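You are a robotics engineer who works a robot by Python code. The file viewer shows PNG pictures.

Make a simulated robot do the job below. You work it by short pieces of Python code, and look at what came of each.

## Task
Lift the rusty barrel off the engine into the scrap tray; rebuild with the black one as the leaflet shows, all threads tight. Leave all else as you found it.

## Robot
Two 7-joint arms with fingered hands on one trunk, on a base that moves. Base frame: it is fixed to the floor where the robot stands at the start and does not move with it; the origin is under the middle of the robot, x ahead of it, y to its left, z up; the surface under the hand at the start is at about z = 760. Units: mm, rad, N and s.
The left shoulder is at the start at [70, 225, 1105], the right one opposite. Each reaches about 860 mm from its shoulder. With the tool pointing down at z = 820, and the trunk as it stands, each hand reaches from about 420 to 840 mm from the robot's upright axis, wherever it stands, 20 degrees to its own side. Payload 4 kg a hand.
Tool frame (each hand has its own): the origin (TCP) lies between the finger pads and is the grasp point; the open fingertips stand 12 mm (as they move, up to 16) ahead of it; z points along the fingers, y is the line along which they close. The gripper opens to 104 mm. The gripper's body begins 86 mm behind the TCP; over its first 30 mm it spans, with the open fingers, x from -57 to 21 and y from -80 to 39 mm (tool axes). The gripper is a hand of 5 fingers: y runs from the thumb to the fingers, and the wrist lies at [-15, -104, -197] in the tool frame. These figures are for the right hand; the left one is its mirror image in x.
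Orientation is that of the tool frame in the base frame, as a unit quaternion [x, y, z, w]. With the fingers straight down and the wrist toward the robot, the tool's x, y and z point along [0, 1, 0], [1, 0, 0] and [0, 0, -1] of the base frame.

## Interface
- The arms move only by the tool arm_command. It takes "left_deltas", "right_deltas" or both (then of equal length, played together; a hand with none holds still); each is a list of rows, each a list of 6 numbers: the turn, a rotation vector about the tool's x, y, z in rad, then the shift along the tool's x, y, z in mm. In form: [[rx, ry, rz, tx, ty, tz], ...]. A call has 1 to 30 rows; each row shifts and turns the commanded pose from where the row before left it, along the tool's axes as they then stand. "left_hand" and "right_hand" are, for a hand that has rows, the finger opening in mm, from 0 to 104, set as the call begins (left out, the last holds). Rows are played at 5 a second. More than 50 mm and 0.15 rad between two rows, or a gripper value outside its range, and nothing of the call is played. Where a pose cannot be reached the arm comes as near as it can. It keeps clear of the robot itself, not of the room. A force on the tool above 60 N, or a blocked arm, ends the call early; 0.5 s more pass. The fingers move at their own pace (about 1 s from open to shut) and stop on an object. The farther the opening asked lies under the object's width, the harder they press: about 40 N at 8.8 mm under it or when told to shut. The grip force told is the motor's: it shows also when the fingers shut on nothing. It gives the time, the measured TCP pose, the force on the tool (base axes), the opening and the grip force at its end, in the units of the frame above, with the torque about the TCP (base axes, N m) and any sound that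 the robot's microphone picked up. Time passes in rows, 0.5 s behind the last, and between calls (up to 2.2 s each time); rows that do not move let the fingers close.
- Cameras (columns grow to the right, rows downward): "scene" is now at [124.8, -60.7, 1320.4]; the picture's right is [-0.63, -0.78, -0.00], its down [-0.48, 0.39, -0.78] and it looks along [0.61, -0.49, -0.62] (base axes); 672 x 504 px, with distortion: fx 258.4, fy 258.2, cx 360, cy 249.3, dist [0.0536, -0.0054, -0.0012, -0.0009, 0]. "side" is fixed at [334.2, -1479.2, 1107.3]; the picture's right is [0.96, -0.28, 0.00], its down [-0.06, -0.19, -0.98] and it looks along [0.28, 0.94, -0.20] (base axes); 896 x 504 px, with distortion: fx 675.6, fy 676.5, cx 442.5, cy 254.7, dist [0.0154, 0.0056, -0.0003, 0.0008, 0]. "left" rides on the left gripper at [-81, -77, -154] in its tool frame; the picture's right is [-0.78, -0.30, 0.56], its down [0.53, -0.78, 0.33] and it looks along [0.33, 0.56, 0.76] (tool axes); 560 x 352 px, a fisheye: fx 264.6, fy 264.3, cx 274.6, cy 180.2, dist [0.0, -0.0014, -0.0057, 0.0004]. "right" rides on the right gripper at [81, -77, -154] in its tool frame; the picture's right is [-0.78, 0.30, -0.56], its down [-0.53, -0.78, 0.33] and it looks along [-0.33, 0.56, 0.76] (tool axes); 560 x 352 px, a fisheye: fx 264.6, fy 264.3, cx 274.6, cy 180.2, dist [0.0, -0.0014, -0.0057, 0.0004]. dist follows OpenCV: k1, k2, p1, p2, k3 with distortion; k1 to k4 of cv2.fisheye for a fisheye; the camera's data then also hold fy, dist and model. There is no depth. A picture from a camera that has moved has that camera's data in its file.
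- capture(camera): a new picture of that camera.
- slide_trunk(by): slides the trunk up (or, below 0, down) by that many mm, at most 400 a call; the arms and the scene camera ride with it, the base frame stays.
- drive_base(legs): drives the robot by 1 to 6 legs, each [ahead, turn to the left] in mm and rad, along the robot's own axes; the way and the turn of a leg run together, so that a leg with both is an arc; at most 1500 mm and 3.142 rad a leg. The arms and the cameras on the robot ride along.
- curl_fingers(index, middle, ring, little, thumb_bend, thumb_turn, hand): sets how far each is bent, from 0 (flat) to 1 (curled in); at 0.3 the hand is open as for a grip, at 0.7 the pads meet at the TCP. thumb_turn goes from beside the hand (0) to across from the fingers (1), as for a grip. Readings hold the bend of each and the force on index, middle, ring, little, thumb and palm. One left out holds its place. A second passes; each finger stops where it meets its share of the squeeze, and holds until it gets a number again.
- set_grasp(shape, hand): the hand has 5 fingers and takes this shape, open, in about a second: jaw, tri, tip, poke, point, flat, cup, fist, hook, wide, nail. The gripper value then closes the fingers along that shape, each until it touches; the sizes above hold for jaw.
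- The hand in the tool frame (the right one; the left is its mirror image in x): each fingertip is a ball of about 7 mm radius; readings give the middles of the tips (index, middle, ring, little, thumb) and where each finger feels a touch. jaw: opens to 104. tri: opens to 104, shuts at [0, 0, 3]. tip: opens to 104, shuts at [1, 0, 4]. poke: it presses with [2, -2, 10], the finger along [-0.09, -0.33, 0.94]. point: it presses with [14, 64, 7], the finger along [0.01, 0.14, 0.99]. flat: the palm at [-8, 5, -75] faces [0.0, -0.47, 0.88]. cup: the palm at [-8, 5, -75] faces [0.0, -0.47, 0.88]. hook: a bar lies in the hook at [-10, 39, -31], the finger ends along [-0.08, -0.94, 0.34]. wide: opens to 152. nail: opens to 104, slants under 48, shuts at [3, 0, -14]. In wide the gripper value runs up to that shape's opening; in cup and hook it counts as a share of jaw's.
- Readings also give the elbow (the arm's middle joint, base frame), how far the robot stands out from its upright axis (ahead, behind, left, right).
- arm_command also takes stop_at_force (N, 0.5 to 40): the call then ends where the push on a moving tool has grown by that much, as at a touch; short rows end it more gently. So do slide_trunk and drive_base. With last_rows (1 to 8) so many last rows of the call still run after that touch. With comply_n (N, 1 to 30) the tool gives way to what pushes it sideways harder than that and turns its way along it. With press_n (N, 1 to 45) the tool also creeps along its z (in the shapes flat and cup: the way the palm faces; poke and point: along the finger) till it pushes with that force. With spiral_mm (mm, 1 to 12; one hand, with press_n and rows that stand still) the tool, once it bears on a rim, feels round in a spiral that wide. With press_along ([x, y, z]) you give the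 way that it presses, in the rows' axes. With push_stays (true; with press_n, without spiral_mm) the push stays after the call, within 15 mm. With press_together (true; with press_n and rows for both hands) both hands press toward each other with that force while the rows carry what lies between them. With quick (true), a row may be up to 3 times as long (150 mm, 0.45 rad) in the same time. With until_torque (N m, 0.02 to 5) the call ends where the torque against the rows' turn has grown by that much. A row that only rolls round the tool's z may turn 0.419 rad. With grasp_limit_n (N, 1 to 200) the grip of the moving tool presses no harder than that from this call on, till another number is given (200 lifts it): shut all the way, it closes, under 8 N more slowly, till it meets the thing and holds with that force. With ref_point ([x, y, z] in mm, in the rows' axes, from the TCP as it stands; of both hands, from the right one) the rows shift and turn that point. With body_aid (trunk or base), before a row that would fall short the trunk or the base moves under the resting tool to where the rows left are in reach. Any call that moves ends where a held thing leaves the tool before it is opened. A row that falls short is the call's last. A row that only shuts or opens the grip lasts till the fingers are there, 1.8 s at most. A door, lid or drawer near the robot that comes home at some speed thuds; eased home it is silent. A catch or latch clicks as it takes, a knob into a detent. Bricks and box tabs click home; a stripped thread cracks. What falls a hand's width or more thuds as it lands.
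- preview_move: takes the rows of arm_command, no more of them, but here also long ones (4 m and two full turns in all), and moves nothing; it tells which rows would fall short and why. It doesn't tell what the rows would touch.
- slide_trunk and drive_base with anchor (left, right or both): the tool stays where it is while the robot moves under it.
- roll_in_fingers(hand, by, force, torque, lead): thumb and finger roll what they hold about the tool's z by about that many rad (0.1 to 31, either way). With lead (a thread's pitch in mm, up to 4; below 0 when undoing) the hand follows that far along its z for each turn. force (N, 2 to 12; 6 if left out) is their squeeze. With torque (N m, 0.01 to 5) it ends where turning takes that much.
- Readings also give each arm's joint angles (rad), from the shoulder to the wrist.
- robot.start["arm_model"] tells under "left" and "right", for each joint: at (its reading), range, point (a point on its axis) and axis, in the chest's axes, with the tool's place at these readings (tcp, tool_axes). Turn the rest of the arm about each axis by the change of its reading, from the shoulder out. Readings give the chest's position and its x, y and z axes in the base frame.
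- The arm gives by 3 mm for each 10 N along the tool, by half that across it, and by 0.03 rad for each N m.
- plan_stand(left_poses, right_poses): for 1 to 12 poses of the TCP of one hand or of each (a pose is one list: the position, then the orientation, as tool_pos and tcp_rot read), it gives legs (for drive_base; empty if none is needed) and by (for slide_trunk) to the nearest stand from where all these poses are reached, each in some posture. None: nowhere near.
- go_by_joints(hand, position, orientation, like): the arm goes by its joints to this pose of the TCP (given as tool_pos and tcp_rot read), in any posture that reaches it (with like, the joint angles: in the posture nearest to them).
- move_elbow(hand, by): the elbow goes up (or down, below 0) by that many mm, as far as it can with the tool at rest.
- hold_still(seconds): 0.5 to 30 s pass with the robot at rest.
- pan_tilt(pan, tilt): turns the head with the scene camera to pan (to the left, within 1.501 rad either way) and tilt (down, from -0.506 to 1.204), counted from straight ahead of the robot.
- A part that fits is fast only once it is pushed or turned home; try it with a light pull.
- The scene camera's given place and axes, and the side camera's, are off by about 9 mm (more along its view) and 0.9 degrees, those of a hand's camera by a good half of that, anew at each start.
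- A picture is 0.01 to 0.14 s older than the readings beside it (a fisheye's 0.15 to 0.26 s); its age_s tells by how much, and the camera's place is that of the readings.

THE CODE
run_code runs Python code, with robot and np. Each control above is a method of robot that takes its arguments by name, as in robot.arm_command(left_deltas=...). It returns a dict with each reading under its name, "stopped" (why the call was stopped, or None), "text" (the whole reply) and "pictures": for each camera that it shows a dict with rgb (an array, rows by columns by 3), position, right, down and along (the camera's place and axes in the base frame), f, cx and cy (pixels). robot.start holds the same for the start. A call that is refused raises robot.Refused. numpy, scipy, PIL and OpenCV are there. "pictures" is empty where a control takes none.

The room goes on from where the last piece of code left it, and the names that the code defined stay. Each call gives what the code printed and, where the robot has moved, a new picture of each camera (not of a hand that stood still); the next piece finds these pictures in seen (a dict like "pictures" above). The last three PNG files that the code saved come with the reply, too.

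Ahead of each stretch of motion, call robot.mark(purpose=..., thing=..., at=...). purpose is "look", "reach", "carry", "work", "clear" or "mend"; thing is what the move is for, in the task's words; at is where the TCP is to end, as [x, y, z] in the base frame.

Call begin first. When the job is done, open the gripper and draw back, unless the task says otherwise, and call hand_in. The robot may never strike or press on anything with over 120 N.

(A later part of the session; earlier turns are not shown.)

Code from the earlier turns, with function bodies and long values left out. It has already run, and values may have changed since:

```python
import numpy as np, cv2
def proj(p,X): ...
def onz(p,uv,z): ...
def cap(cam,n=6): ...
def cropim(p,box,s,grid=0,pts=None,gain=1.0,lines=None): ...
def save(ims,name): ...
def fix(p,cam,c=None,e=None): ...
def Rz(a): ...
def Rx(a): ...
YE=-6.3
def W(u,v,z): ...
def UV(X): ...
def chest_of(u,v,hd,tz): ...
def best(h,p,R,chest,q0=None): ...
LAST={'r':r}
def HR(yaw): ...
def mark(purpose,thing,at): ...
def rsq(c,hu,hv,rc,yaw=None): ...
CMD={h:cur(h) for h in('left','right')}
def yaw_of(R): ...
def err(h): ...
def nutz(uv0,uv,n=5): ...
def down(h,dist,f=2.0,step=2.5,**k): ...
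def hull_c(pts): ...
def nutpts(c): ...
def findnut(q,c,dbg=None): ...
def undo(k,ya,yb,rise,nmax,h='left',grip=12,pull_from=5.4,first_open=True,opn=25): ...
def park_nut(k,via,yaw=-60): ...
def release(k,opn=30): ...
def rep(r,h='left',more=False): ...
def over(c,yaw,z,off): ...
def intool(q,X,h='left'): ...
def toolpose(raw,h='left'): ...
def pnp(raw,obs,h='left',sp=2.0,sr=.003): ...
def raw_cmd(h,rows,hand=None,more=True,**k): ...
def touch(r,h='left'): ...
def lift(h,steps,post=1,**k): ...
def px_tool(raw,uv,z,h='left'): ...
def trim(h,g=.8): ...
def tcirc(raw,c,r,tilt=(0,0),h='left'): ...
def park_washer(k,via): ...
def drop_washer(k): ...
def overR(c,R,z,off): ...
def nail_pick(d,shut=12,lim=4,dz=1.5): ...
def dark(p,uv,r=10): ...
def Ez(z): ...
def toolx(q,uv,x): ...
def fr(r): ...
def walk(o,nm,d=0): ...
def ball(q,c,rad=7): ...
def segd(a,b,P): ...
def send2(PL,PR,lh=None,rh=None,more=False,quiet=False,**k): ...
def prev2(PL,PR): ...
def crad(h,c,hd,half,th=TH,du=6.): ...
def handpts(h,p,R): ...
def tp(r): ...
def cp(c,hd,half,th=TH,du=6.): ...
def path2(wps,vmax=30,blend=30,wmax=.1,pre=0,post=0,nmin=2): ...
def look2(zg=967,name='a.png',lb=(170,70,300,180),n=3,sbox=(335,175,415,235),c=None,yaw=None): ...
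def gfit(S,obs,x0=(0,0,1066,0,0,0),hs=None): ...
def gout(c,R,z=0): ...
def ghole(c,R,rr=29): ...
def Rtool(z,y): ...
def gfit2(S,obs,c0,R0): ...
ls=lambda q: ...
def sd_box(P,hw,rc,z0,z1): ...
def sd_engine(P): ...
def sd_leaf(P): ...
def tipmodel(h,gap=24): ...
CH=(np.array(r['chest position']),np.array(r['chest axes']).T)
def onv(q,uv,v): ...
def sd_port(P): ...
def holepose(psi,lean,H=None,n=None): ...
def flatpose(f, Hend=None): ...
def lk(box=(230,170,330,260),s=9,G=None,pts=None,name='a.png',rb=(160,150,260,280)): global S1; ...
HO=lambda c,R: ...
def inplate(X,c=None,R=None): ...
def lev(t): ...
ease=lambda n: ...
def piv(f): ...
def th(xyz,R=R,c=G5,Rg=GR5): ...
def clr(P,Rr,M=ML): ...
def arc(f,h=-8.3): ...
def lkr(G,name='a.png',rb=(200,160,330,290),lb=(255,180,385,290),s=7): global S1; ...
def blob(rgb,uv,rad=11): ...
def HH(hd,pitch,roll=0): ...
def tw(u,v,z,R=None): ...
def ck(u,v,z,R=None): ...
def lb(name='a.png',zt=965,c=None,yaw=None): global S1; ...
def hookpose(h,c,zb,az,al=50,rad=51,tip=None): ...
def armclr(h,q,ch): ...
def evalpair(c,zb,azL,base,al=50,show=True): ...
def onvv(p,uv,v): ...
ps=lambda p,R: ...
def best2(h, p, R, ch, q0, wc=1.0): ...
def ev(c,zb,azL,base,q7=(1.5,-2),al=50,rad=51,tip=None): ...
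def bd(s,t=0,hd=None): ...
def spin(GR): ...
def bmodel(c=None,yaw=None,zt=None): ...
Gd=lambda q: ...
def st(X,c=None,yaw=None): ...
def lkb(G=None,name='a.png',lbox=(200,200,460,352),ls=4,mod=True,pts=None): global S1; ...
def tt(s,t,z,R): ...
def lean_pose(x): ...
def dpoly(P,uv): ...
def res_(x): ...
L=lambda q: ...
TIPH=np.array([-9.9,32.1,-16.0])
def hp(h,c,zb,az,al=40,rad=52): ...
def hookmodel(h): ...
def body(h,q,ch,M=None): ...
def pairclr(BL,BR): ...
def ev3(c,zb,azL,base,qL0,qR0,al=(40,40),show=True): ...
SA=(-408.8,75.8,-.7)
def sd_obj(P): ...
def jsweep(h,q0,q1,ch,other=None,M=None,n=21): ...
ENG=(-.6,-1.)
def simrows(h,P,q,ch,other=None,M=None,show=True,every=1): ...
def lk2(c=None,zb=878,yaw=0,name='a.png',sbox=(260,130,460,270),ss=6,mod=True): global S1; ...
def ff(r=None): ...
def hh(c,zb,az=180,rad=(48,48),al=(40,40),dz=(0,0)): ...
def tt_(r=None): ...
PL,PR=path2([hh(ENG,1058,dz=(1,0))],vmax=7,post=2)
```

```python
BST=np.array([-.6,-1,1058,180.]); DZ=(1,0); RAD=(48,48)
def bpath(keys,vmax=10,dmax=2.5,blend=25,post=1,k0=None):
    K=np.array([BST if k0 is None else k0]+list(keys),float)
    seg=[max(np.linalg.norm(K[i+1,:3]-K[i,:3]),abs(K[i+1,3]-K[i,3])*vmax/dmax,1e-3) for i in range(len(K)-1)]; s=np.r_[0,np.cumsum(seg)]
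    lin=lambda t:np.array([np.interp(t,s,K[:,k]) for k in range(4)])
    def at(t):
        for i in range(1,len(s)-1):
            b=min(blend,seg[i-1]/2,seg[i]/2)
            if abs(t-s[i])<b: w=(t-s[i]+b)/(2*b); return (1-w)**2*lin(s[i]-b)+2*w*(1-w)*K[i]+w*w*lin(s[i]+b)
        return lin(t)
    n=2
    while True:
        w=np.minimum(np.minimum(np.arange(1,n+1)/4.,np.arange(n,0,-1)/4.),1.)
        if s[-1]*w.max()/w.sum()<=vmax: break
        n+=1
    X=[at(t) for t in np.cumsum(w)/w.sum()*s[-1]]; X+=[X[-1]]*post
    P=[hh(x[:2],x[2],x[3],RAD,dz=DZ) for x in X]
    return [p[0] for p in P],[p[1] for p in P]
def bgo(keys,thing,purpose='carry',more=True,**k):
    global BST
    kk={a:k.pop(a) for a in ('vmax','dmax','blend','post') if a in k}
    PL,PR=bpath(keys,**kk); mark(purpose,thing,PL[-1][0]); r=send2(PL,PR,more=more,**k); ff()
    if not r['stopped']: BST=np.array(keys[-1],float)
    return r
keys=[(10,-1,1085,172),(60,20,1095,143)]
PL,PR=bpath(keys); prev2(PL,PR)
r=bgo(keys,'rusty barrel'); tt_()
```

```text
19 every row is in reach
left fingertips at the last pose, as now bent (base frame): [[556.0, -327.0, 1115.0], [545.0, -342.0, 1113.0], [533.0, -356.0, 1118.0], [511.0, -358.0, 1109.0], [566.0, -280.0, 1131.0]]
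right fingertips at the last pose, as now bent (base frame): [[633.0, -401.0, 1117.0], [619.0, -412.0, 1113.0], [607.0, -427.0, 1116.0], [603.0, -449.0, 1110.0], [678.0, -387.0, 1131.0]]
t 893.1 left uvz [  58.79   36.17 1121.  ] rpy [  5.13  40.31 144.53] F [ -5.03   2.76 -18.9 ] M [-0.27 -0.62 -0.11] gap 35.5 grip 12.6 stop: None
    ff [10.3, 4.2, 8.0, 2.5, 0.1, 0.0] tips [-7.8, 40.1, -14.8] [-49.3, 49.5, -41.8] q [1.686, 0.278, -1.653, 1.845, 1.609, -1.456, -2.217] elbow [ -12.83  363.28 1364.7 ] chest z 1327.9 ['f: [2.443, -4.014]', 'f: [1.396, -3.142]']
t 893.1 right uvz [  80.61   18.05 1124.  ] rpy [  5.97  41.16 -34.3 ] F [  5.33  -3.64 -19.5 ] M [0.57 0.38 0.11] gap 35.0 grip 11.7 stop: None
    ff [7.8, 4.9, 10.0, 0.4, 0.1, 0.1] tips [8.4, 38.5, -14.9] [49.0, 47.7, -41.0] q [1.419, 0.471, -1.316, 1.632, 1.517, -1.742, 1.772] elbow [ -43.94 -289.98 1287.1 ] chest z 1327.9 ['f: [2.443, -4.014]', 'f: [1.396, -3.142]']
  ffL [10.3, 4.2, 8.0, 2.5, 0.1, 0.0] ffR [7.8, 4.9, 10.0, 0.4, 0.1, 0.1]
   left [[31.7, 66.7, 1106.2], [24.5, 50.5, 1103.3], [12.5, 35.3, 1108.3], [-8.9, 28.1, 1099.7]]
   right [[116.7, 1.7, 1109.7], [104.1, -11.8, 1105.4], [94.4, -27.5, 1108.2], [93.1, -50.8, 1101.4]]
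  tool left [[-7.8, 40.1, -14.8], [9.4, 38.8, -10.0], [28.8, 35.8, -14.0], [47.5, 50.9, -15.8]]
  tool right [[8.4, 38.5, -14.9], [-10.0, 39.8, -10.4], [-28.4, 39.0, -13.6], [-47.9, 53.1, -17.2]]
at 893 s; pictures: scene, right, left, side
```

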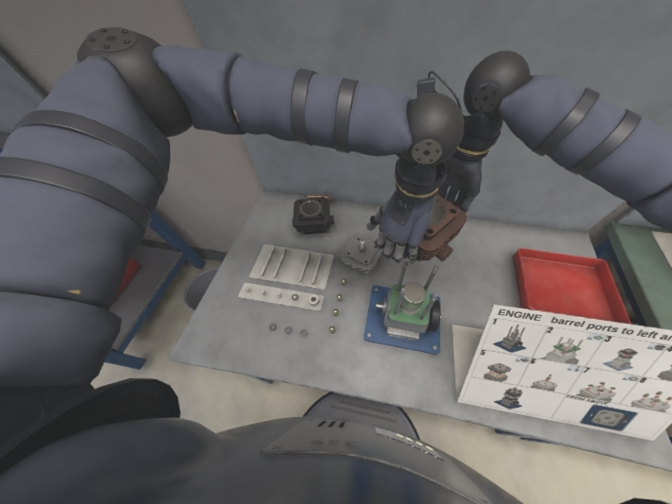

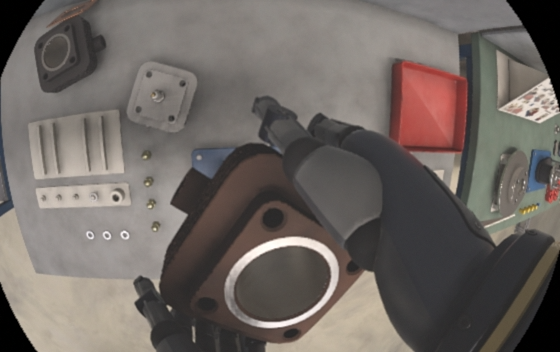

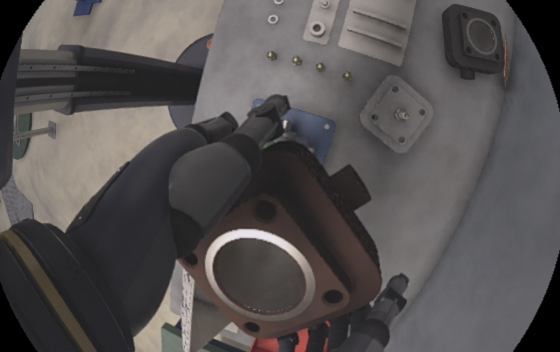

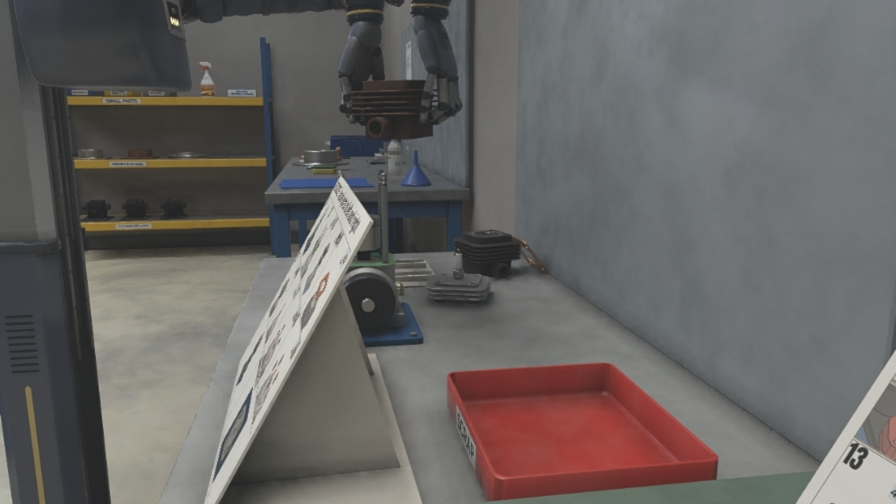

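```python
def basepose(r=None):
    r=r or LAST['r']; x,y,hd=r['robot x, y, heading']; return np.array([x,y,0.]),hd
def simlegs(legs,b):
    u,v,hd=b; hd=np.radians(hd); o=[]
    for L,t in legs:
        for k in range(20): u+=L/20*np.cos(hd+t/40); v+=L/20*np.sin(hd+t/40); hd+=t/20
        o.append((round(u),round(v),round(np.degrees(hd),1)))
    return o
def drive(legs,held=False,**k):
    global BST,CH,SB
    p0,h0=basepose(); r=robot.drive_base(legs=legs,**k); LAST['r']=r; p1,h1=basepose(r); Rd=Rz(np.degrees(h1-h0))
    for h in ('left','right'): CMD[h]=(p1+Rd@(CMD[h][0]-p0),Rd@CMD[h][1])
    if held: X=UV(p1+Rd@(W(*BST[:3])-p0)); BST=np.r_[X,BST[3]+np.degrees(h1-h0)]
    SB=(*UV(p1)[:2],np.degrees(h1)-YE); CH=(np.array(r['chest position'],float),np.array(r['chest axes'],float).T)
    print('base',np.round(SB,1),'stop',r['stopped']); rep(r,'left',True); rep(r,'right',True); return r
CHA=CH
legs=[[0,np.radians(-80)],[272,0],[91,np.radians(65)]]
print(simlegs(legs,SA))
mark('carry','rusty barrel',W(135,-410,1121))
r=drive([[float(a),float(b)] for a,b in legs],held=True,stop_at_force=25); ff(); tt_(); print(BST)
```

```text
[(-409, 76, -80.7), (-365, -193, -80.7), (-307, -257, -15.7)]
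base [-302.7 -260.7  -14.6] stop None
t 934.2 left uvz [ 141.16 -405.56 1120.  ] rpy [  5.11  40.24 130.48] F [ -5.12   5.37 -19.7 ] M [-0.42 -0.55 -0.37] gap 35.5 grip 12.7 stop: None
    ff [11.2, 2.1, 6.1, 7.7, 0.0, 0.0] tips [-8.3, 38.7, -14.0] [-49.3, 49.5, -41.8] q [1.686, 0.281, -1.653, 1.848, 1.609, -1.456, -2.224] elbow [ 150.58  -67.99 1363.1 ] chest z 1329.1 []
t 934.2 right uvz [ 158.98 -428.45 1125.3 ] rpy [  5.96  40.87 -48.06] F [  5.36  -4.84 -19.3 ] M [0.69 0.22 0.33] gap 35.2 grip 13.0 stop: None
    ff [8.1, 3.4, 7.6, 6.4, 0.1, 0.0] tips [8.1, 39.0, -13.1] [49.0, 47.7, -41.0] q [1.419, 0.471, -1.316, 1.63, 1.517, -1.742, 1.77] elbow [ -36.9  -698.17 1286.  ] chest z 1329.1 []
  ffL [11.2, 2.1, 6.1, 7.7, 0.0, 0.0] ffR [8.1, 3.4, 7.6, 6.4, 0.1, 0.0]
   left [[123.6, -370.3, 1105.5], [110.8, -383.6, 1104.8], [96.0, -395.2, 1107.3], [75.8, -398.6, 1100.1]]
   right [[189.5, -452.5, 1109.5], [173.3, -462.7, 1107.1], [160.3, -475.6, 1110.8], [152.5, -494.5, 1103.9]]
  tool left [[-8.3, 38.7, -14.0], [10.0, 37.3, -11.9], [28.8, 35.8, -14.0], [46.7, 48.0, -15.1]]
  tool right [[8.1, 39.0, -13.1], [-10.9, 38.7, -9.8], [-29.1, 37.4, -13.8], [-47.2, 49.1, -14.9]]
[ 139.03 -427.21 1095.    129.13]
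at 934 s; pictures: scene, right, left, side
```

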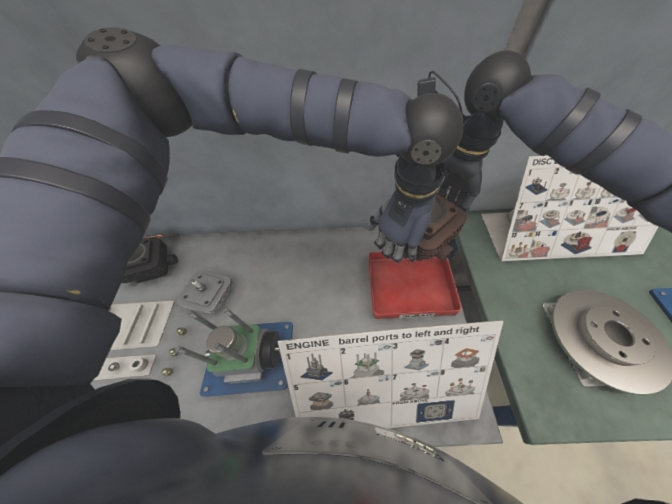

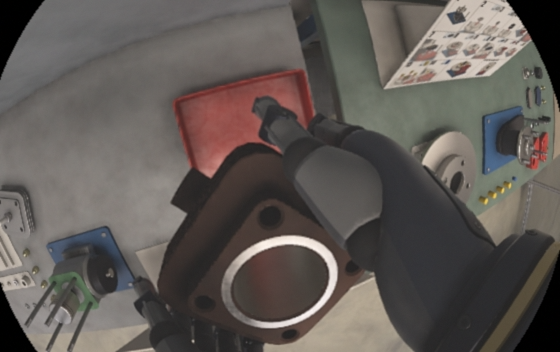

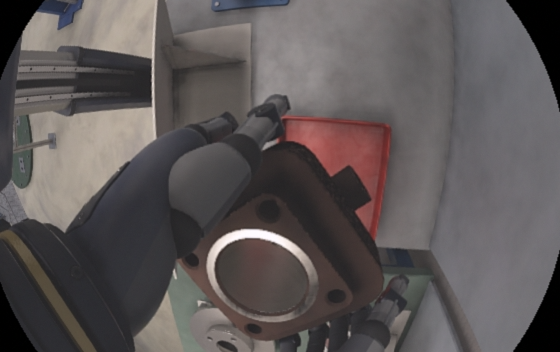

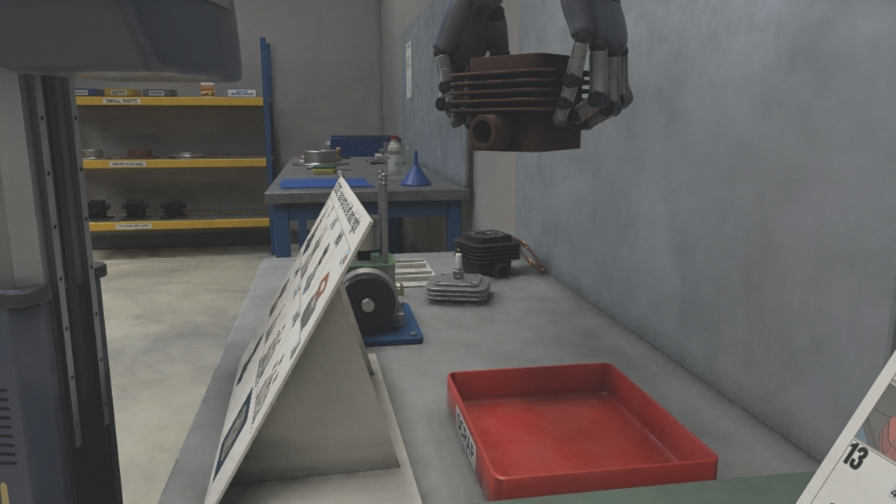

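```python
S1={k:fix(cap(k,2),k) for k in ['left','right','scene','side']}
TRAY=rsq(W(183.5,-464,805),103.5,120,12)
save([cropim(S1['scene'],(355,235,475,330),6,10,None,1.3,[proj(S1['scene'],TRAY)]),cropim(S1['right'],(160,55,330,190),4,20,None,1.3,[proj(S1['right'],TRAY)]),cropim(S1['left'],(270,100,410,250),4,20,None,1.3,[proj(S1['left'],TRAY)])],'a.png')
r=LAST['r']; qL=np.array(r['left_joint angles']); qR=np.array(r['right_joint angles'])
PL,PR=bpath([(183,-464,1020,128),(183,-464,860,128),(183,-464,783,128)],vmax=14)
QR=simrows('right',PR,qR,CH); QL=simrows('left',PL,qL,CH,[body('right',q,CH) for q in QR]); print(len(PL)); prev2(PL[:30],PR[:30])
```

```text
right {'bench': (-1, 26), 'black': (714, 26), 'head': (544, 26), 'wall': (117, 9), 'engine': (433, 26), 'leaf': (77, 26)} err 0.0 margin 0.26 [ 1.01  0.29 -1.51  0.98  1.22 -1.2   1.39]
left {'bench': (0, 26), 'black': (516, 26), 'head': (391, 26), 'wall': (182, 9), 'engine': (158, 26), 'leaf': (95, 26), 'other': (40, 0)} err 0.0 margin 0.41 [ 1.16  0.01 -1.95  1.13  1.28 -1.03 -2.51]
28
28 every row is in reach
left fingertips at the last pose, as now bent (base frame): [[641.0, -813.0, 804.0], [627.0, -825.0, 802.0], [611.0, -835.0, 806.0], [591.0, -836.0, 799.0], [663.0, -770.0, 819.0]]
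right fingertips at the last pose, as now bent (base frame): [[695.0, -903.0, 804.0], [677.0, -911.0, 801.0], [663.0, -922.0, 805.0], [652.0, -939.0, 799.0], [743.0, -902.0, 819.0]]
at 934 s; pictures: scene, side, a.png
```

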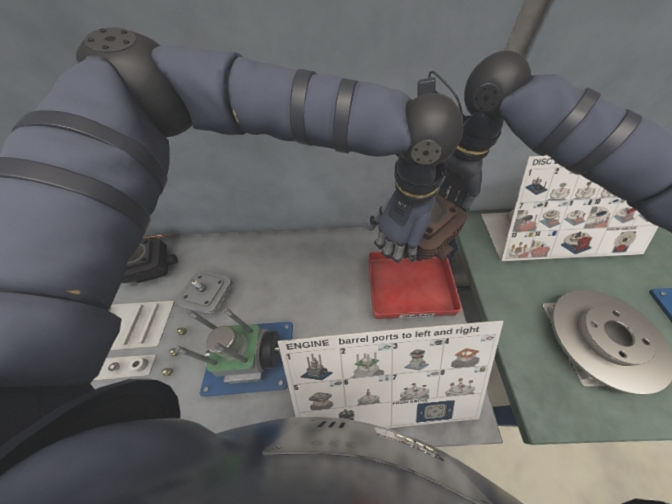

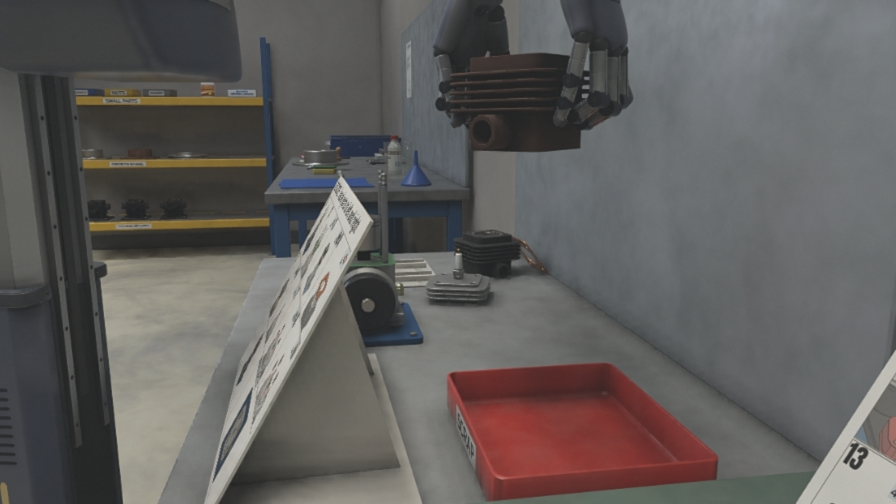

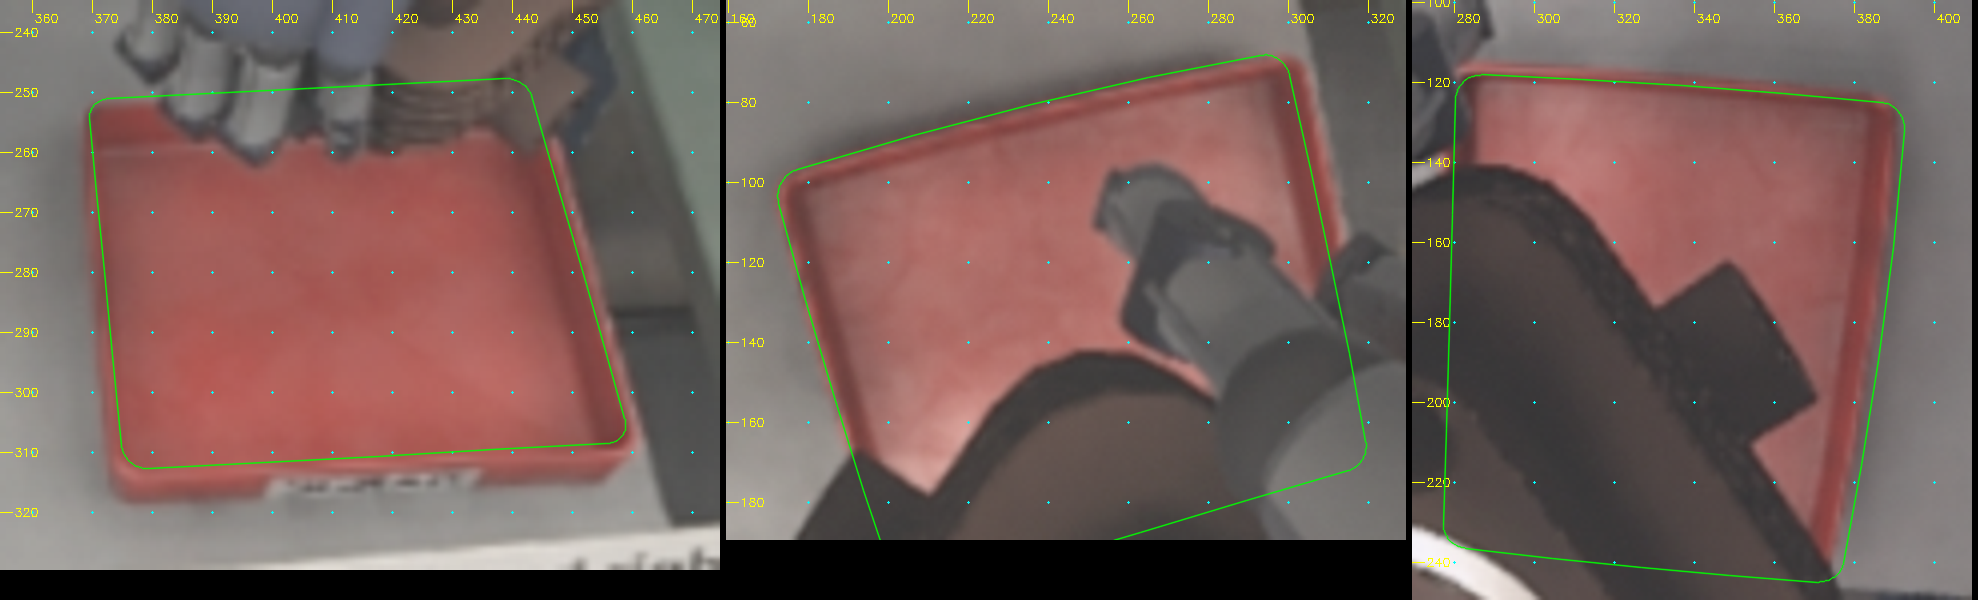

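```python
r=bgo([(166,-466,1030,123),(168,-470,845,122)],'rusty barrel',vmax=16,blend=50); tt_()
S1={k:fix(cap(k,2),k) for k in ['left','right','scene','side']}
TRAY=rsq(W(181.5,-465,805),102,122,12)
save([cropim(S1['right'],(60,0,460,352),2,20,None,1.3,[proj(S1['right'],TRAY)]),cropim(S1['left'],(130,0,530,352),2,20,None,1.3,[proj(S1['left'],TRAY)])],'a.png')
for h in ('left','right'): B=body(h,np.array(r[h+'_joint angles']),CH); print(h,'leaf',(sd_leaf(B[:,:3])-B[:,3]).min())
```

```text
t 938.9 left uvz [ 172.6  -447.87  871.1 ] rpy [  5.01  40.35 123.28] F [ -1.85   4.02 -20.4 ] M [-0.49 -0.51 -0.02] gap 35.4 grip 12.2 stop: None
    ff [10.6, 4.5, 8.5, 0.6, 0.0, 0.1] tips [-8.3, 38.7, -14.0] [-49.3, 49.5, -41.8] q [1.265, 0.08, -1.922, 1.347, 1.285, -1.1, -2.515] elbow [ 124.88 -129.58 1224.1 ] chest z 1326.8 ['of: [1.92, -4.538]', 'f: [1.047, -2.094]']
t 938.9 right uvz [ 185.02 -472.96  874.5 ] rpy [  5.85  41.2  -55.42] F [  2.87  -2.3  -19.  ] M [0.7  0.13 0.03] gap 35.1 grip 11.4 stop: None
    ff [7.5, 4.8, 10.5, 0.1, 0.1, 0.0] tips [8.3, 38.0, -15.2] [49.0, 47.7, -41.0] q [1.056, 0.424, -1.463, 1.248, 1.232, -1.316, 1.585] elbow [ -60.8  -676.76 1179.5 ] chest z 1326.8 ['of: [1.92, -4.538]', 'f: [1.047, -2.094]']
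  ffL [10.6, 4.5, 8.5, 0.6, 0.0, 0.1] ffR [7.5, 4.8, 10.5, 0.1, 0.1, 0.0]
   left [[159.6, -410.7, 856.6], [144.9, -422.3, 854.0], [129.1, -432.0, 858.3], [106.3, -430.0, 849.3]]
   right [[212.7, -501.1, 860.7], [196.7, -509.4, 855.2], [179.9, -520.2, 858.4], [170.4, -541.0, 853.3]]
  tool left [[-8.3, 38.7, -14.0], [10.3, 38.6, -10.7], [28.8, 35.8, -14.0], [47.3, 51.9, -16.1]]
  tool right [[8.3, 38.0, -15.2], [-9.7, 40.5, -10.1], [-29.6, 38.4, -12.7], [-48.8, 51.1, -17.2]]
left leaf 109.775119831249
right leaf 105.7841119517474
at 939 s; pictures: scene, right, left, side, a.png
```

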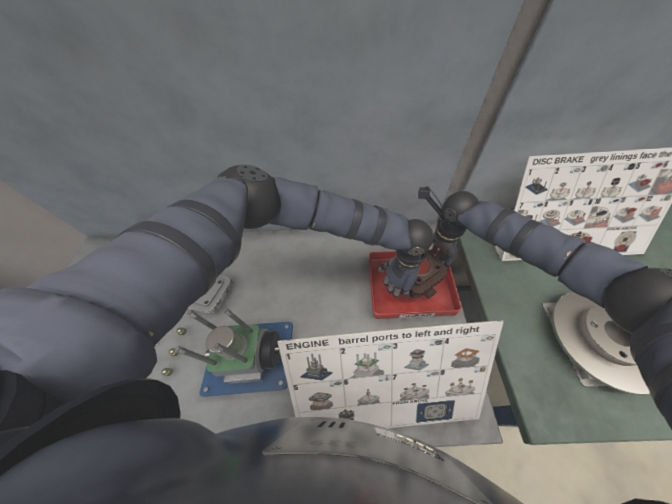

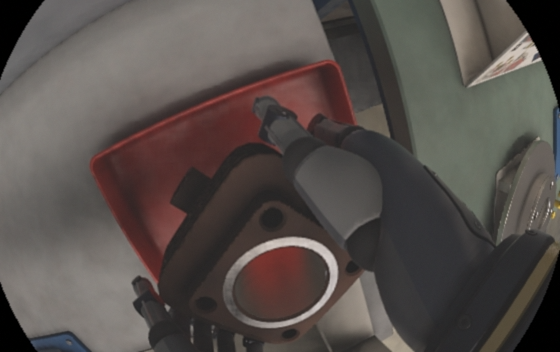

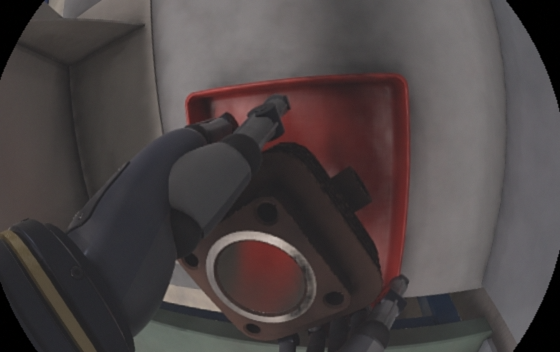

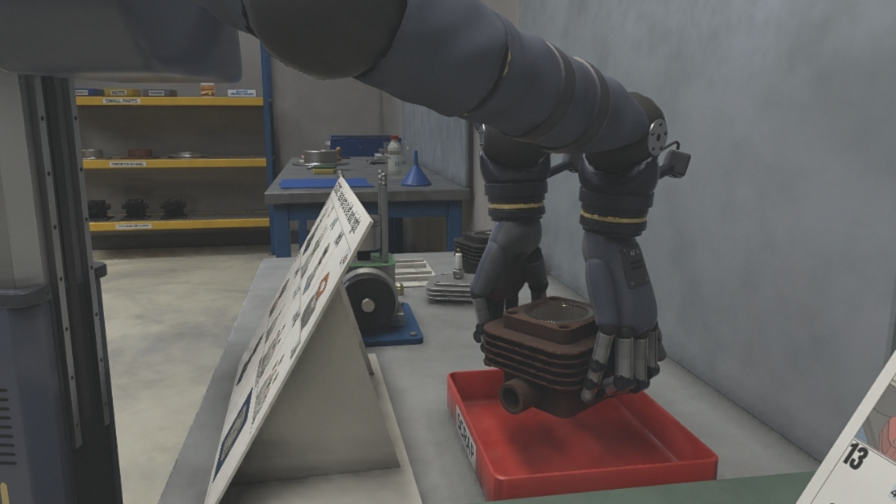

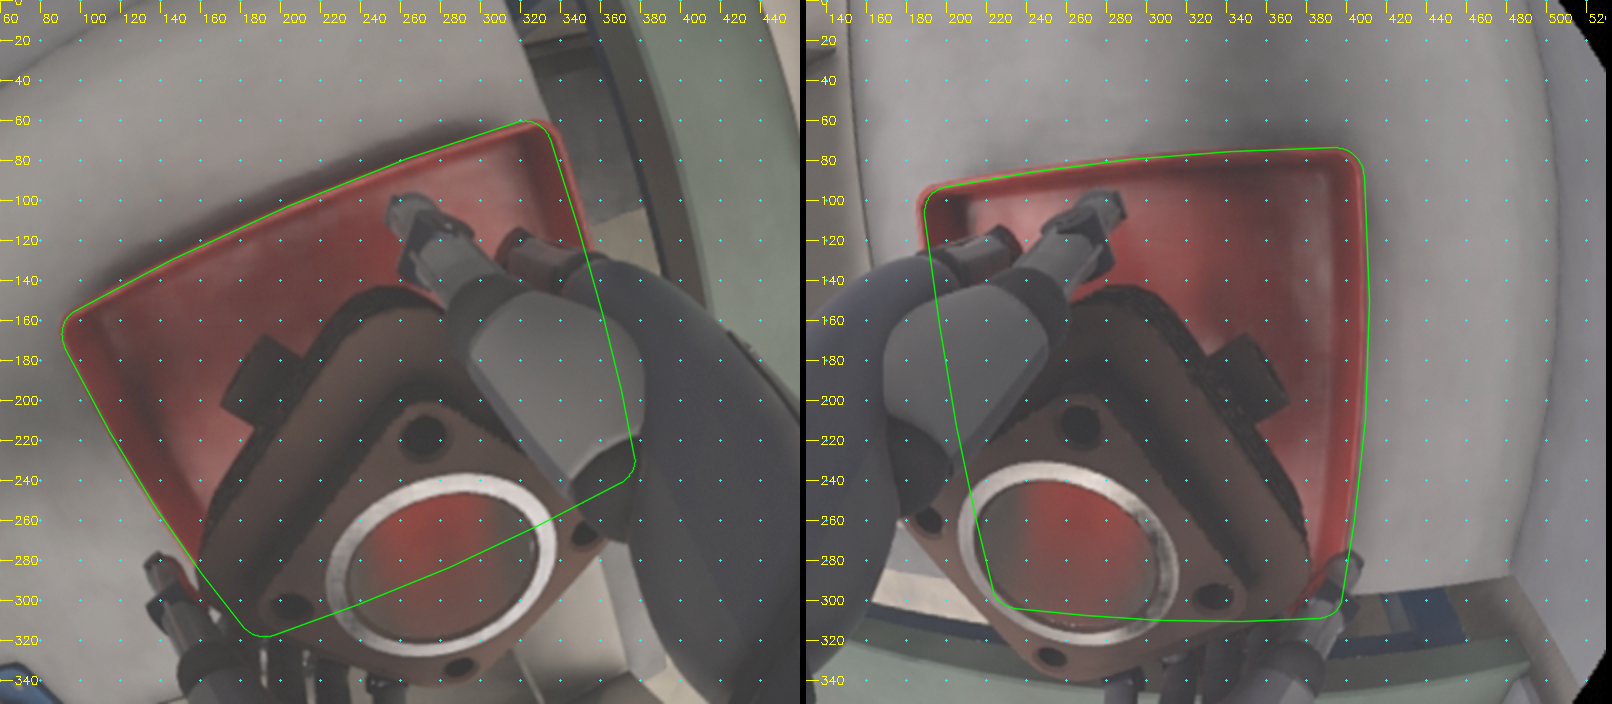

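```python
PL,PR=bpath([(171,-470,794,122)],vmax=9,post=0); BST=np.array([171,-470,794,122.])
P2=path2([hh((171,-470),794,122,RAD,dz=DZ)],nmin=2) if False else None
zs=[791,788,785,782,779,776,773,770.5,768.5,767,766,766]; rads=[48]*8+[49,50,51,51]
for z_,rd in zip(zs,rads):
    a,b=hh((171,-470),z_,122,(rd,rd),dz=DZ); PL.append(a); PR.append(b)
mark('carry','rusty barrel',PL[-1][0]); r=send2(PL,PR,more=True); ff(); tt_()
```

```text
t 943.6 left uvz [ 170.97 -447.75  802.1 ] rpy [  5.3   39.88 123.81] F [ 0.45 -0.45  0.1 ] M [-0.02 -0.    0.05] gap 35.9 grip 0.2 stop: None
    ff [0.1, 0.1, 0.2, 0.1, 0.2, 0.0] tips [-8.0, 32.5, -16.9] [-49.3, 49.5, -41.8] q [1.121, 0.007, -1.946, 1.114, 1.257, -1.011, -2.618] elbow [ 101.35 -150.59 1176.1 ] chest z 1326.7 ['of: [1.92, -3.665]', 'f: [0.524, -1.745]']
t 943.6 right uvz [ 188.69 -475.17  802.8 ] rpy [  5.48  39.6  -55.78] F [ 0.88 -1.61  1.7 ] M [-0.04 -0.04  0.02] gap 35.8 grip 1.2 stop: None
    ff [0.0, 0.7, 0.8, 0.0, 1.3, 0.0] tips [7.5, 32.7, -15.3] [49.3, 47.9, -41.5] q [0.972, 0.314, -1.497, 1.0, 1.19, -1.178, 1.491] elbow [ -56.94 -642.43 1148.2 ] chest z 1326.7 ['of: [1.92, -3.665]', 'f: [0.524, -1.745]']
  ffL [0.1, 0.1, 0.2, 0.1, 0.2, 0.0] ffR [0.0, 0.7, 0.8, 0.0, 1.3, 0.0]
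   left [[158.9, -413.2, 794.0], [145.0, -423.4, 787.3], [128.9, -433.1, 793.6], [103.9, -430.6, 780.7]]
   right [[213.6, -500.7, 793.6], [198.8, -509.6, 786.0], [182.7, -519.8, 794.6], [173.5, -543.1, 782.5]]
  tool left [[-8.0, 32.5, -16.9], [9.2, 35.8, -10.9], [28.0, 32.0, -15.9], [47.9, 52.0, -15.9]]
  tool right [[7.5, 32.7, -15.3], [-9.8, 37.2, -9.3], [-28.9, 31.7, -16.0], [-49.1, 50.8, -16.2]]
at 944 s; pictures: scene, right, left, side
```

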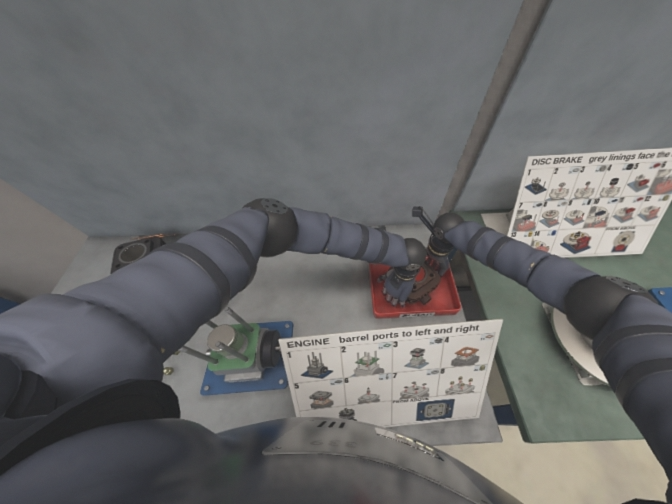

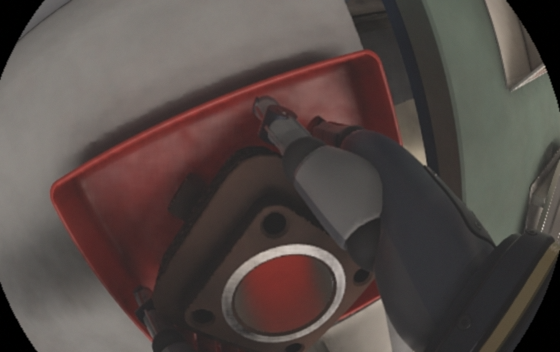

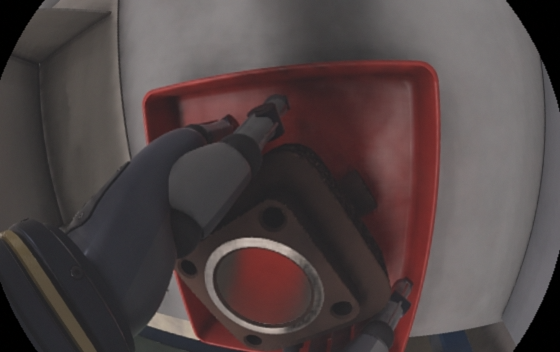

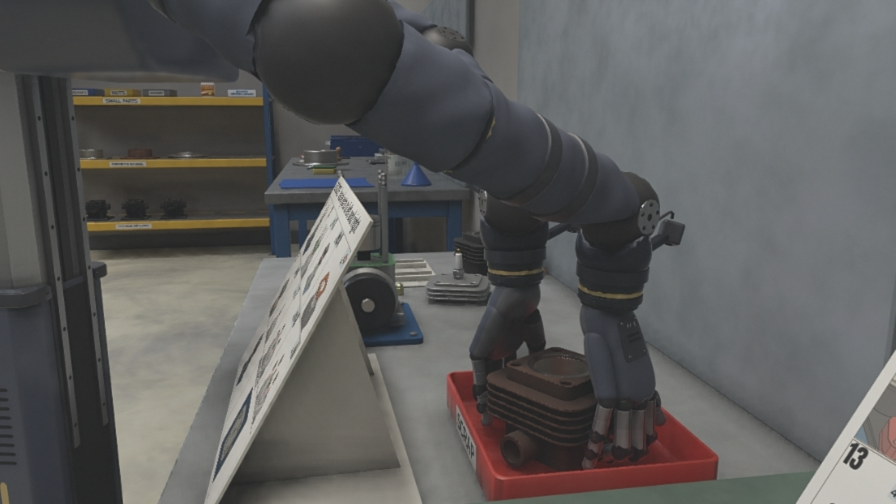

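```python
c_=(171,-470)
wps=[hh(c_,766,122,(68,70.5),dz=DZ),hh(c_,782,122,(70,72.5),dz=DZ),hh(c_,830,122,(72,74.5),dz=DZ)]
PL,PR=path2(wps,vmax=5,blend=2,post=0)
mark('clear','rusty barrel',PL[-1][0]); r=send2(PL,PR,stop_at_force=7); ff()
```

```text
t 944.5 left uvz [ 170.68 -445.97  802.5 ] rpy [  5.25  39.67 123.9 ] F [ 0.17 -0.59  0.1 ] M [-0.01 -0.02  0.06] gap 35.9 grip 0.0 stop: stopped in row 3 (right hand): the held thing left the tool; the commanded pose is now the measured one
t 944.5 right uvz [ 188.55 -474.78  801.4 ] rpy [  5.22  39.91 -56.1 ] F [ 0.35 -0.46 -0.4 ] M [ 0.01 -0.02 -0.01] gap 35.8 grip 0.4 stop: stopped in row 3 (right hand): the held thing left the tool; the commanded pose is now the measured one
  ffL [0.0, 0.0, 0.1, 0.1, 0.1, 0.0] ffR [0.0, 0.0, 0.0, 0.0, 0.6, 0.0]
   left [[158.5, -411.4, 794.6], [144.6, -421.6, 787.9], [128.5, -431.3, 794.1], [105.6, -429.2, 783.1]]
   right [[213.4, -500.4, 792.0], [198.5, -509.2, 784.5], [181.7, -518.5, 793.4], [173.0, -542.6, 781.0]]
at 945 s; pictures: scene, side
```

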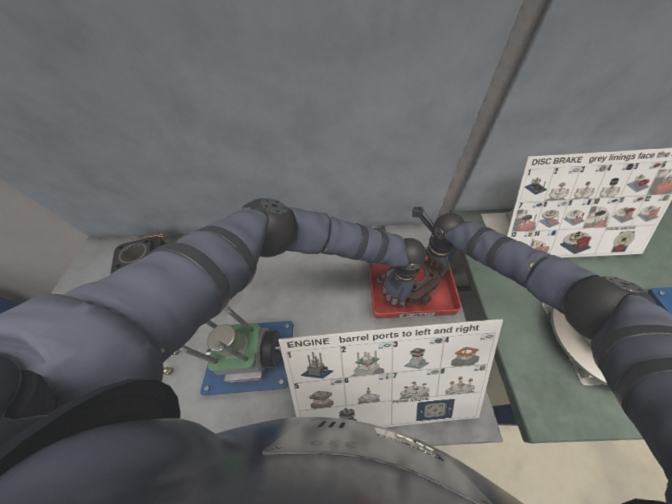

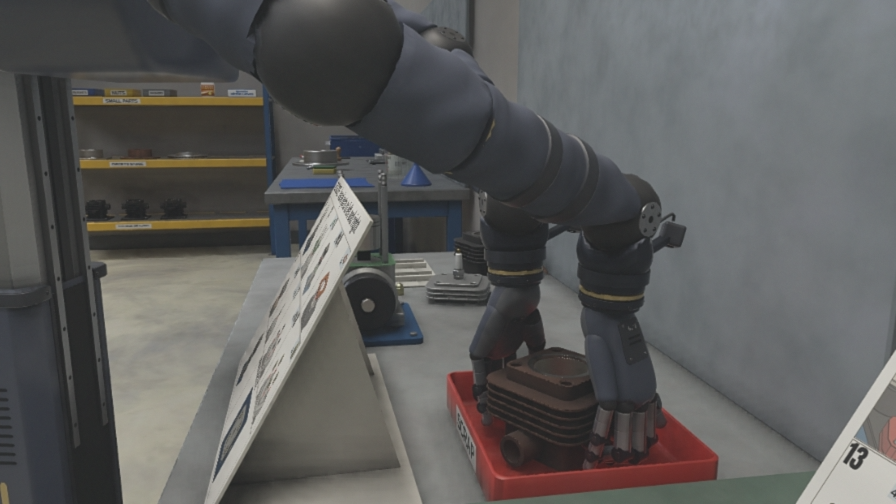

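```python
PL,PR=path2(wps,vmax=5,blend=2,post=0)
r=send2(PL,PR,stop_at_force=7); ff()
```

```text
t 947.3 left uvz [ 161.57 -434.6   816.3 ] rpy [  5.04  39.85 123.83] F [-0.45  1.36  0.6 ] M [ 0.02  0.01 -0.06] gap 35.8 grip 0.7 stop: stopped in row 11 (left hand): the force on the tool changed by as much as was asked; the commanded pose now l
t 947.3 right uvz [ 198.92 -496.78  819.2 ] rpy [  5.3   39.88 -56.19] F [-0.19 -1.03  0.5 ] M [-0.01 -0.    0.03] gap 35.7 grip 0.1 stop: stopped in row 11 (left hand): the force on the tool changed by as much as was asked; the commanded pose now l
  ffL [0.1, 0.5, 0.7, 0.1, 0.1, 0.1] ffR [0.0, 0.0, 0.0, 0.0, 0.1, 0.0]
   left [[149.4, -400.0, 808.3], [135.6, -410.3, 801.5], [119.4, -420.0, 807.8], [96.6, -417.9, 796.6]]
   right [[223.7, -522.4, 809.8], [208.8, -531.2, 802.3], [191.9, -540.4, 811.2], [183.3, -564.5, 798.8]]
at 947 s; pictures: scene, right, left, side
```

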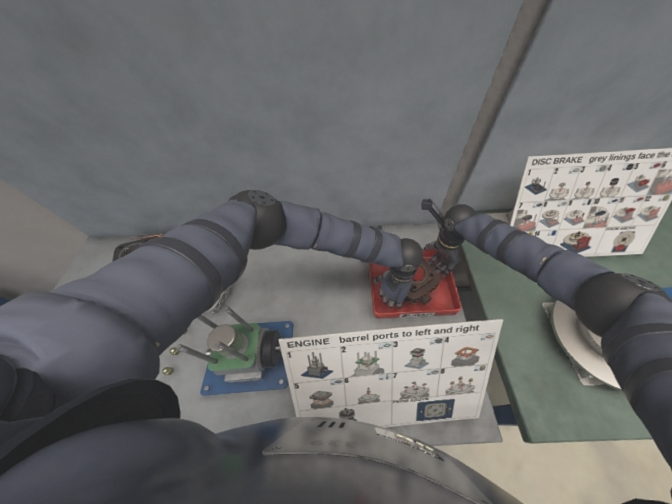

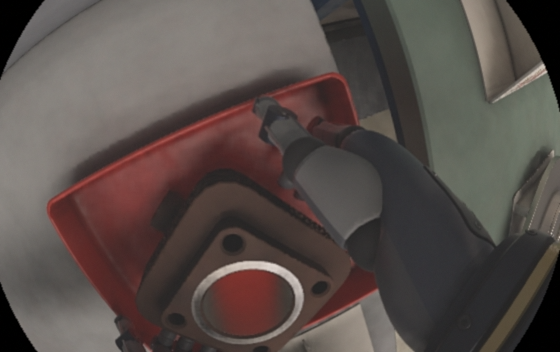

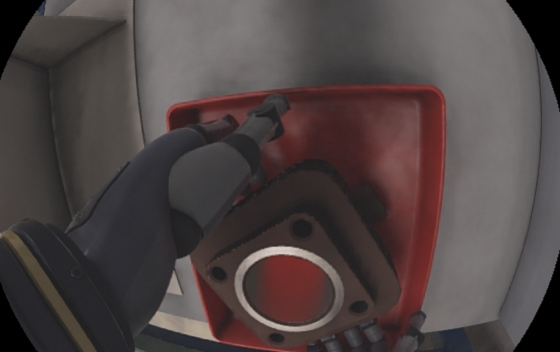

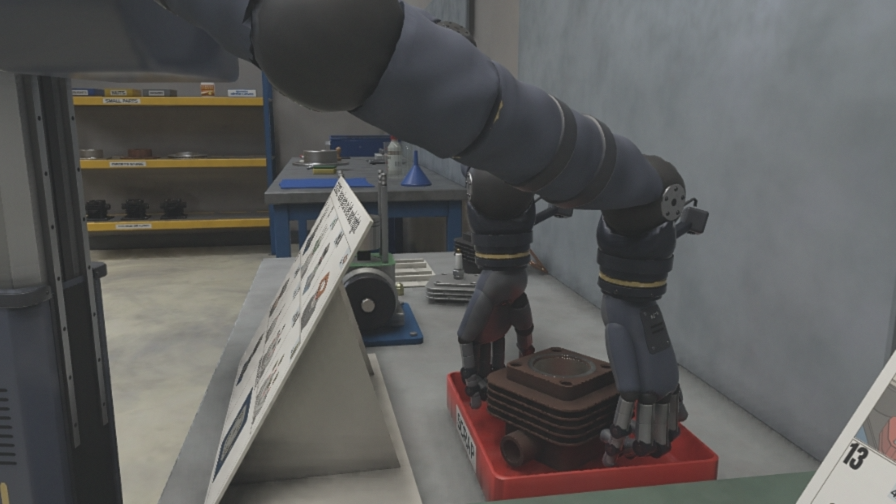

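```python
wps=[hh(c_,786,122,(75,73),dz=DZ),hh(c_,850,122,(78,77),dz=DZ)]
PL,PR=path2(wps,vmax=7,blend=2,post=0)
r=send2(PL,PR,stop_at_force=8); ff()
```

```text
t 950.9 left uvz [ 156.32 -428.03  887.  ] rpy [  5.56  39.58 124.13] F [ 0.84 -1.22 -0.2 ] M [-0.01 -0.01 -0.01] gap 35.8 grip 0.0 stop: None
t 950.9 right uvz [ 202.71 -499.17  884.2 ] rpy [  5.25  39.67 -56.1 ] F [-0.21 -0.83 -0.9 ] M [0. 0. 0.] gap 35.7 grip 0.0 stop: None
  ffL [0.0, 0.0, 0.0, 0.0, 0.1, 0.0] ffR [0.0, 0.1, 0.1, 0.0, 0.1, 0.0]
   left [[144.1, -393.5, 879.1], [130.2, -403.7, 872.4], [114.1, -413.4, 878.8], [91.2, -411.3, 867.8]]
   right [[227.6, -524.8, 874.9], [212.7, -533.6, 867.4], [195.8, -542.9, 876.3], [187.2, -567.0, 864.0]]
at 951 s; pictures: scene, right, left, side
```

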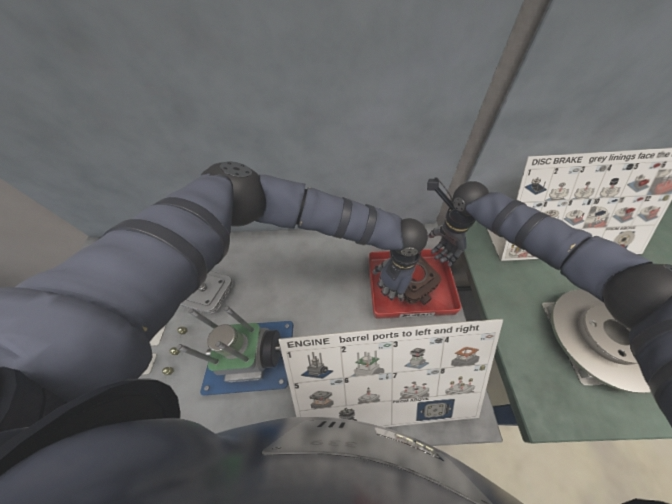

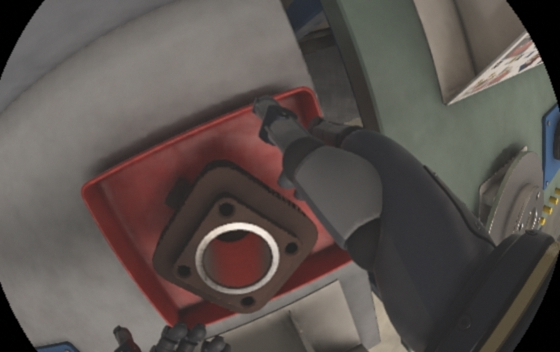

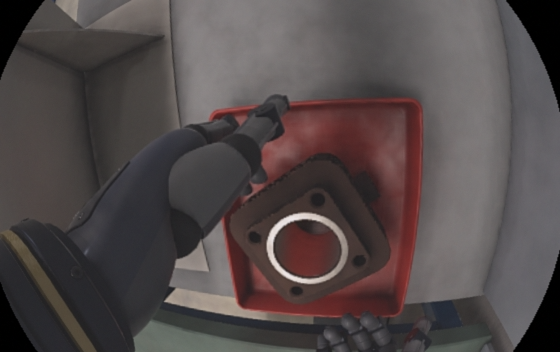

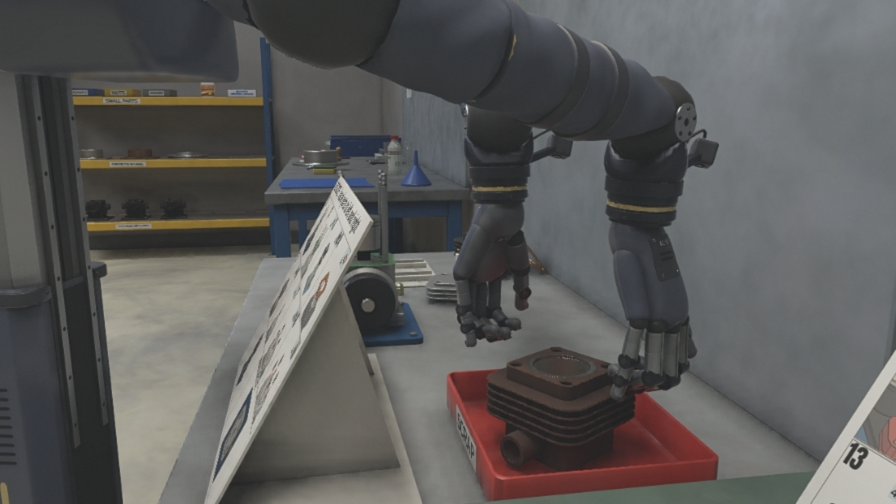

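```python
BC=np.array([294.5,351.5])
def tp_(h,X,az,al,tip=TIPH):
    R=HR(az)@Rx(al); t=np.array(tip,float)*[1 if h=='right' else -1,1,1]; return W(*X)-R@t,R
def evs(base,items):
    ch=chest_of(*base); s=''
    for h,(p_,R_),q0 in items:
        m,q,pts=best(h,p_,R_,ch,q0)
        s+=' | %s m%.2f'%(h[0],m)+('' if m<0 else ' q4 %.1f q7 %.1f ez%.0f'%(q[3],q[6],pts[3][2]))
    print(base,s)
qr_=[1.1,.4,-1.3,1.2,1.3,-1.2,1.]; ql_=[1.3,.1,-1.7,1.3,1.3,-1.2,-1.6]
items=[('right',tp_('right',(385,350,803),7,0),qr_),('right',tp_('right',(*bd(30),925),16,20),qr_),('right',tp_('right',(*bd(-12),855),16,-55),[.6,.4,-.8,1.3,1.7,0,-.8]),('right',hp('right',BC,760,16,40,75),qr_),('left',hp('left',BC,760,196,40,50),ql_),('left',hp('left',BC,860,196,40,50),ql_)]
for base in ((-282,255,25,20),(-282,255,25,80),(-282,255,15,40),(-282,270,20,40),(-282,220,25,40),(-265,250,20,60)): evs(base,items)
sd=fix(cap('side',1),'side'); print('left bench corner',UV(onz(sd,(468,189),900)),UV(onz(sd,(468,189),860)))
```

```text
(-282, 255, 25, 20)  | r m0.80 q4 1.6 q7 1.6 ez1075 | r m0.71 q4 1.7 q7 1.2 ez1187 | r m0.56 q4 2.0 q7 -1.5 ez889 | r m0.69 q4 0.9 q7 0.7 ez1100 | l m0.17 q4 1.0 q7 -2.1 ez1046 | l m0.19 q4 1.1 q7 -2.0 ez1121
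(-282, 255, 25, 80)  | r m0.85 q4 1.5 q7 1.6 ez1090 | r m0.75 q4 1.6 q7 1.2 ez1204 | r m0.74 q4 1.8 q7 -1.4 ez919 | r m0.70 q4 0.8 q7 0.7 ez1107 | l m0.14 q4 0.9 q7 -2.1 ez1069 | l m0.18 q4 1.0 q7 -2.0 ez1146
(-282, 255, 15, 40)  | r m0.77 q4 1.4 q7 1.4 ez1039 | r m0.75 q4 1.5 q7 1.1 ez1192 | r m0.74 q4 1.8 q7 -1.5 ez882 | r m0.33 q4 0.4 q7 0.5 ez1068 | l m0.43 q4 1.2 q7 -1.9 ez1052 | l m0.46 q4 1.3 q7 -1.9 ez1132
(-282, 270, 20, 40)  | r m0.83 q4 1.5 q7 1.5 ez1074 | r m0.73 q4 1.6 q7 1.2 ez1192 | r m0.64 q4 1.9 q7 -1.4 ez896 | r m0.62 q4 0.8 q7 0.6 ez1084 | l m0.26 q4 1.1 q7 -2.0 ez1052 | l m0.29 q4 1.1 q7 -1.9 ez1130
(-282, 220, 25, 40)  | r m0.81 q4 1.5 q7 1.6 ez1079 | r m0.72 q4 1.6 q7 1.2 ez1194 | r m0.69 q4 1.8 q7 -1.5 ez881 | r m0.62 q4 0.7 q7 0.7 ez1082 | l m0.25 q4 1.0 q7 -2.1 ez1054 | l m0.28 q4 1.1 q7 -2.1 ez1130
(-265, 250, 20, 60)  | r m0.82 q4 1.5 q7 1.6 ez1081 | r m0.74 q4 1.6 q7 1.2 ez1200 | r m0.71 q4 1.8 q7 -1.4 ez899 | r m0.58 q4 0.8 q7 0.7 ez1077 | l m0.35 q4 1.2 q7 -2.0 ez1056 | l m0.37 q4 1.3 q7 -1.9 ez1139
left bench corner [348.11 794.26 900.  ] [ 426.85 1156.34  860.  ]
at 951 s; pictures: none, as the robot has not moved
```

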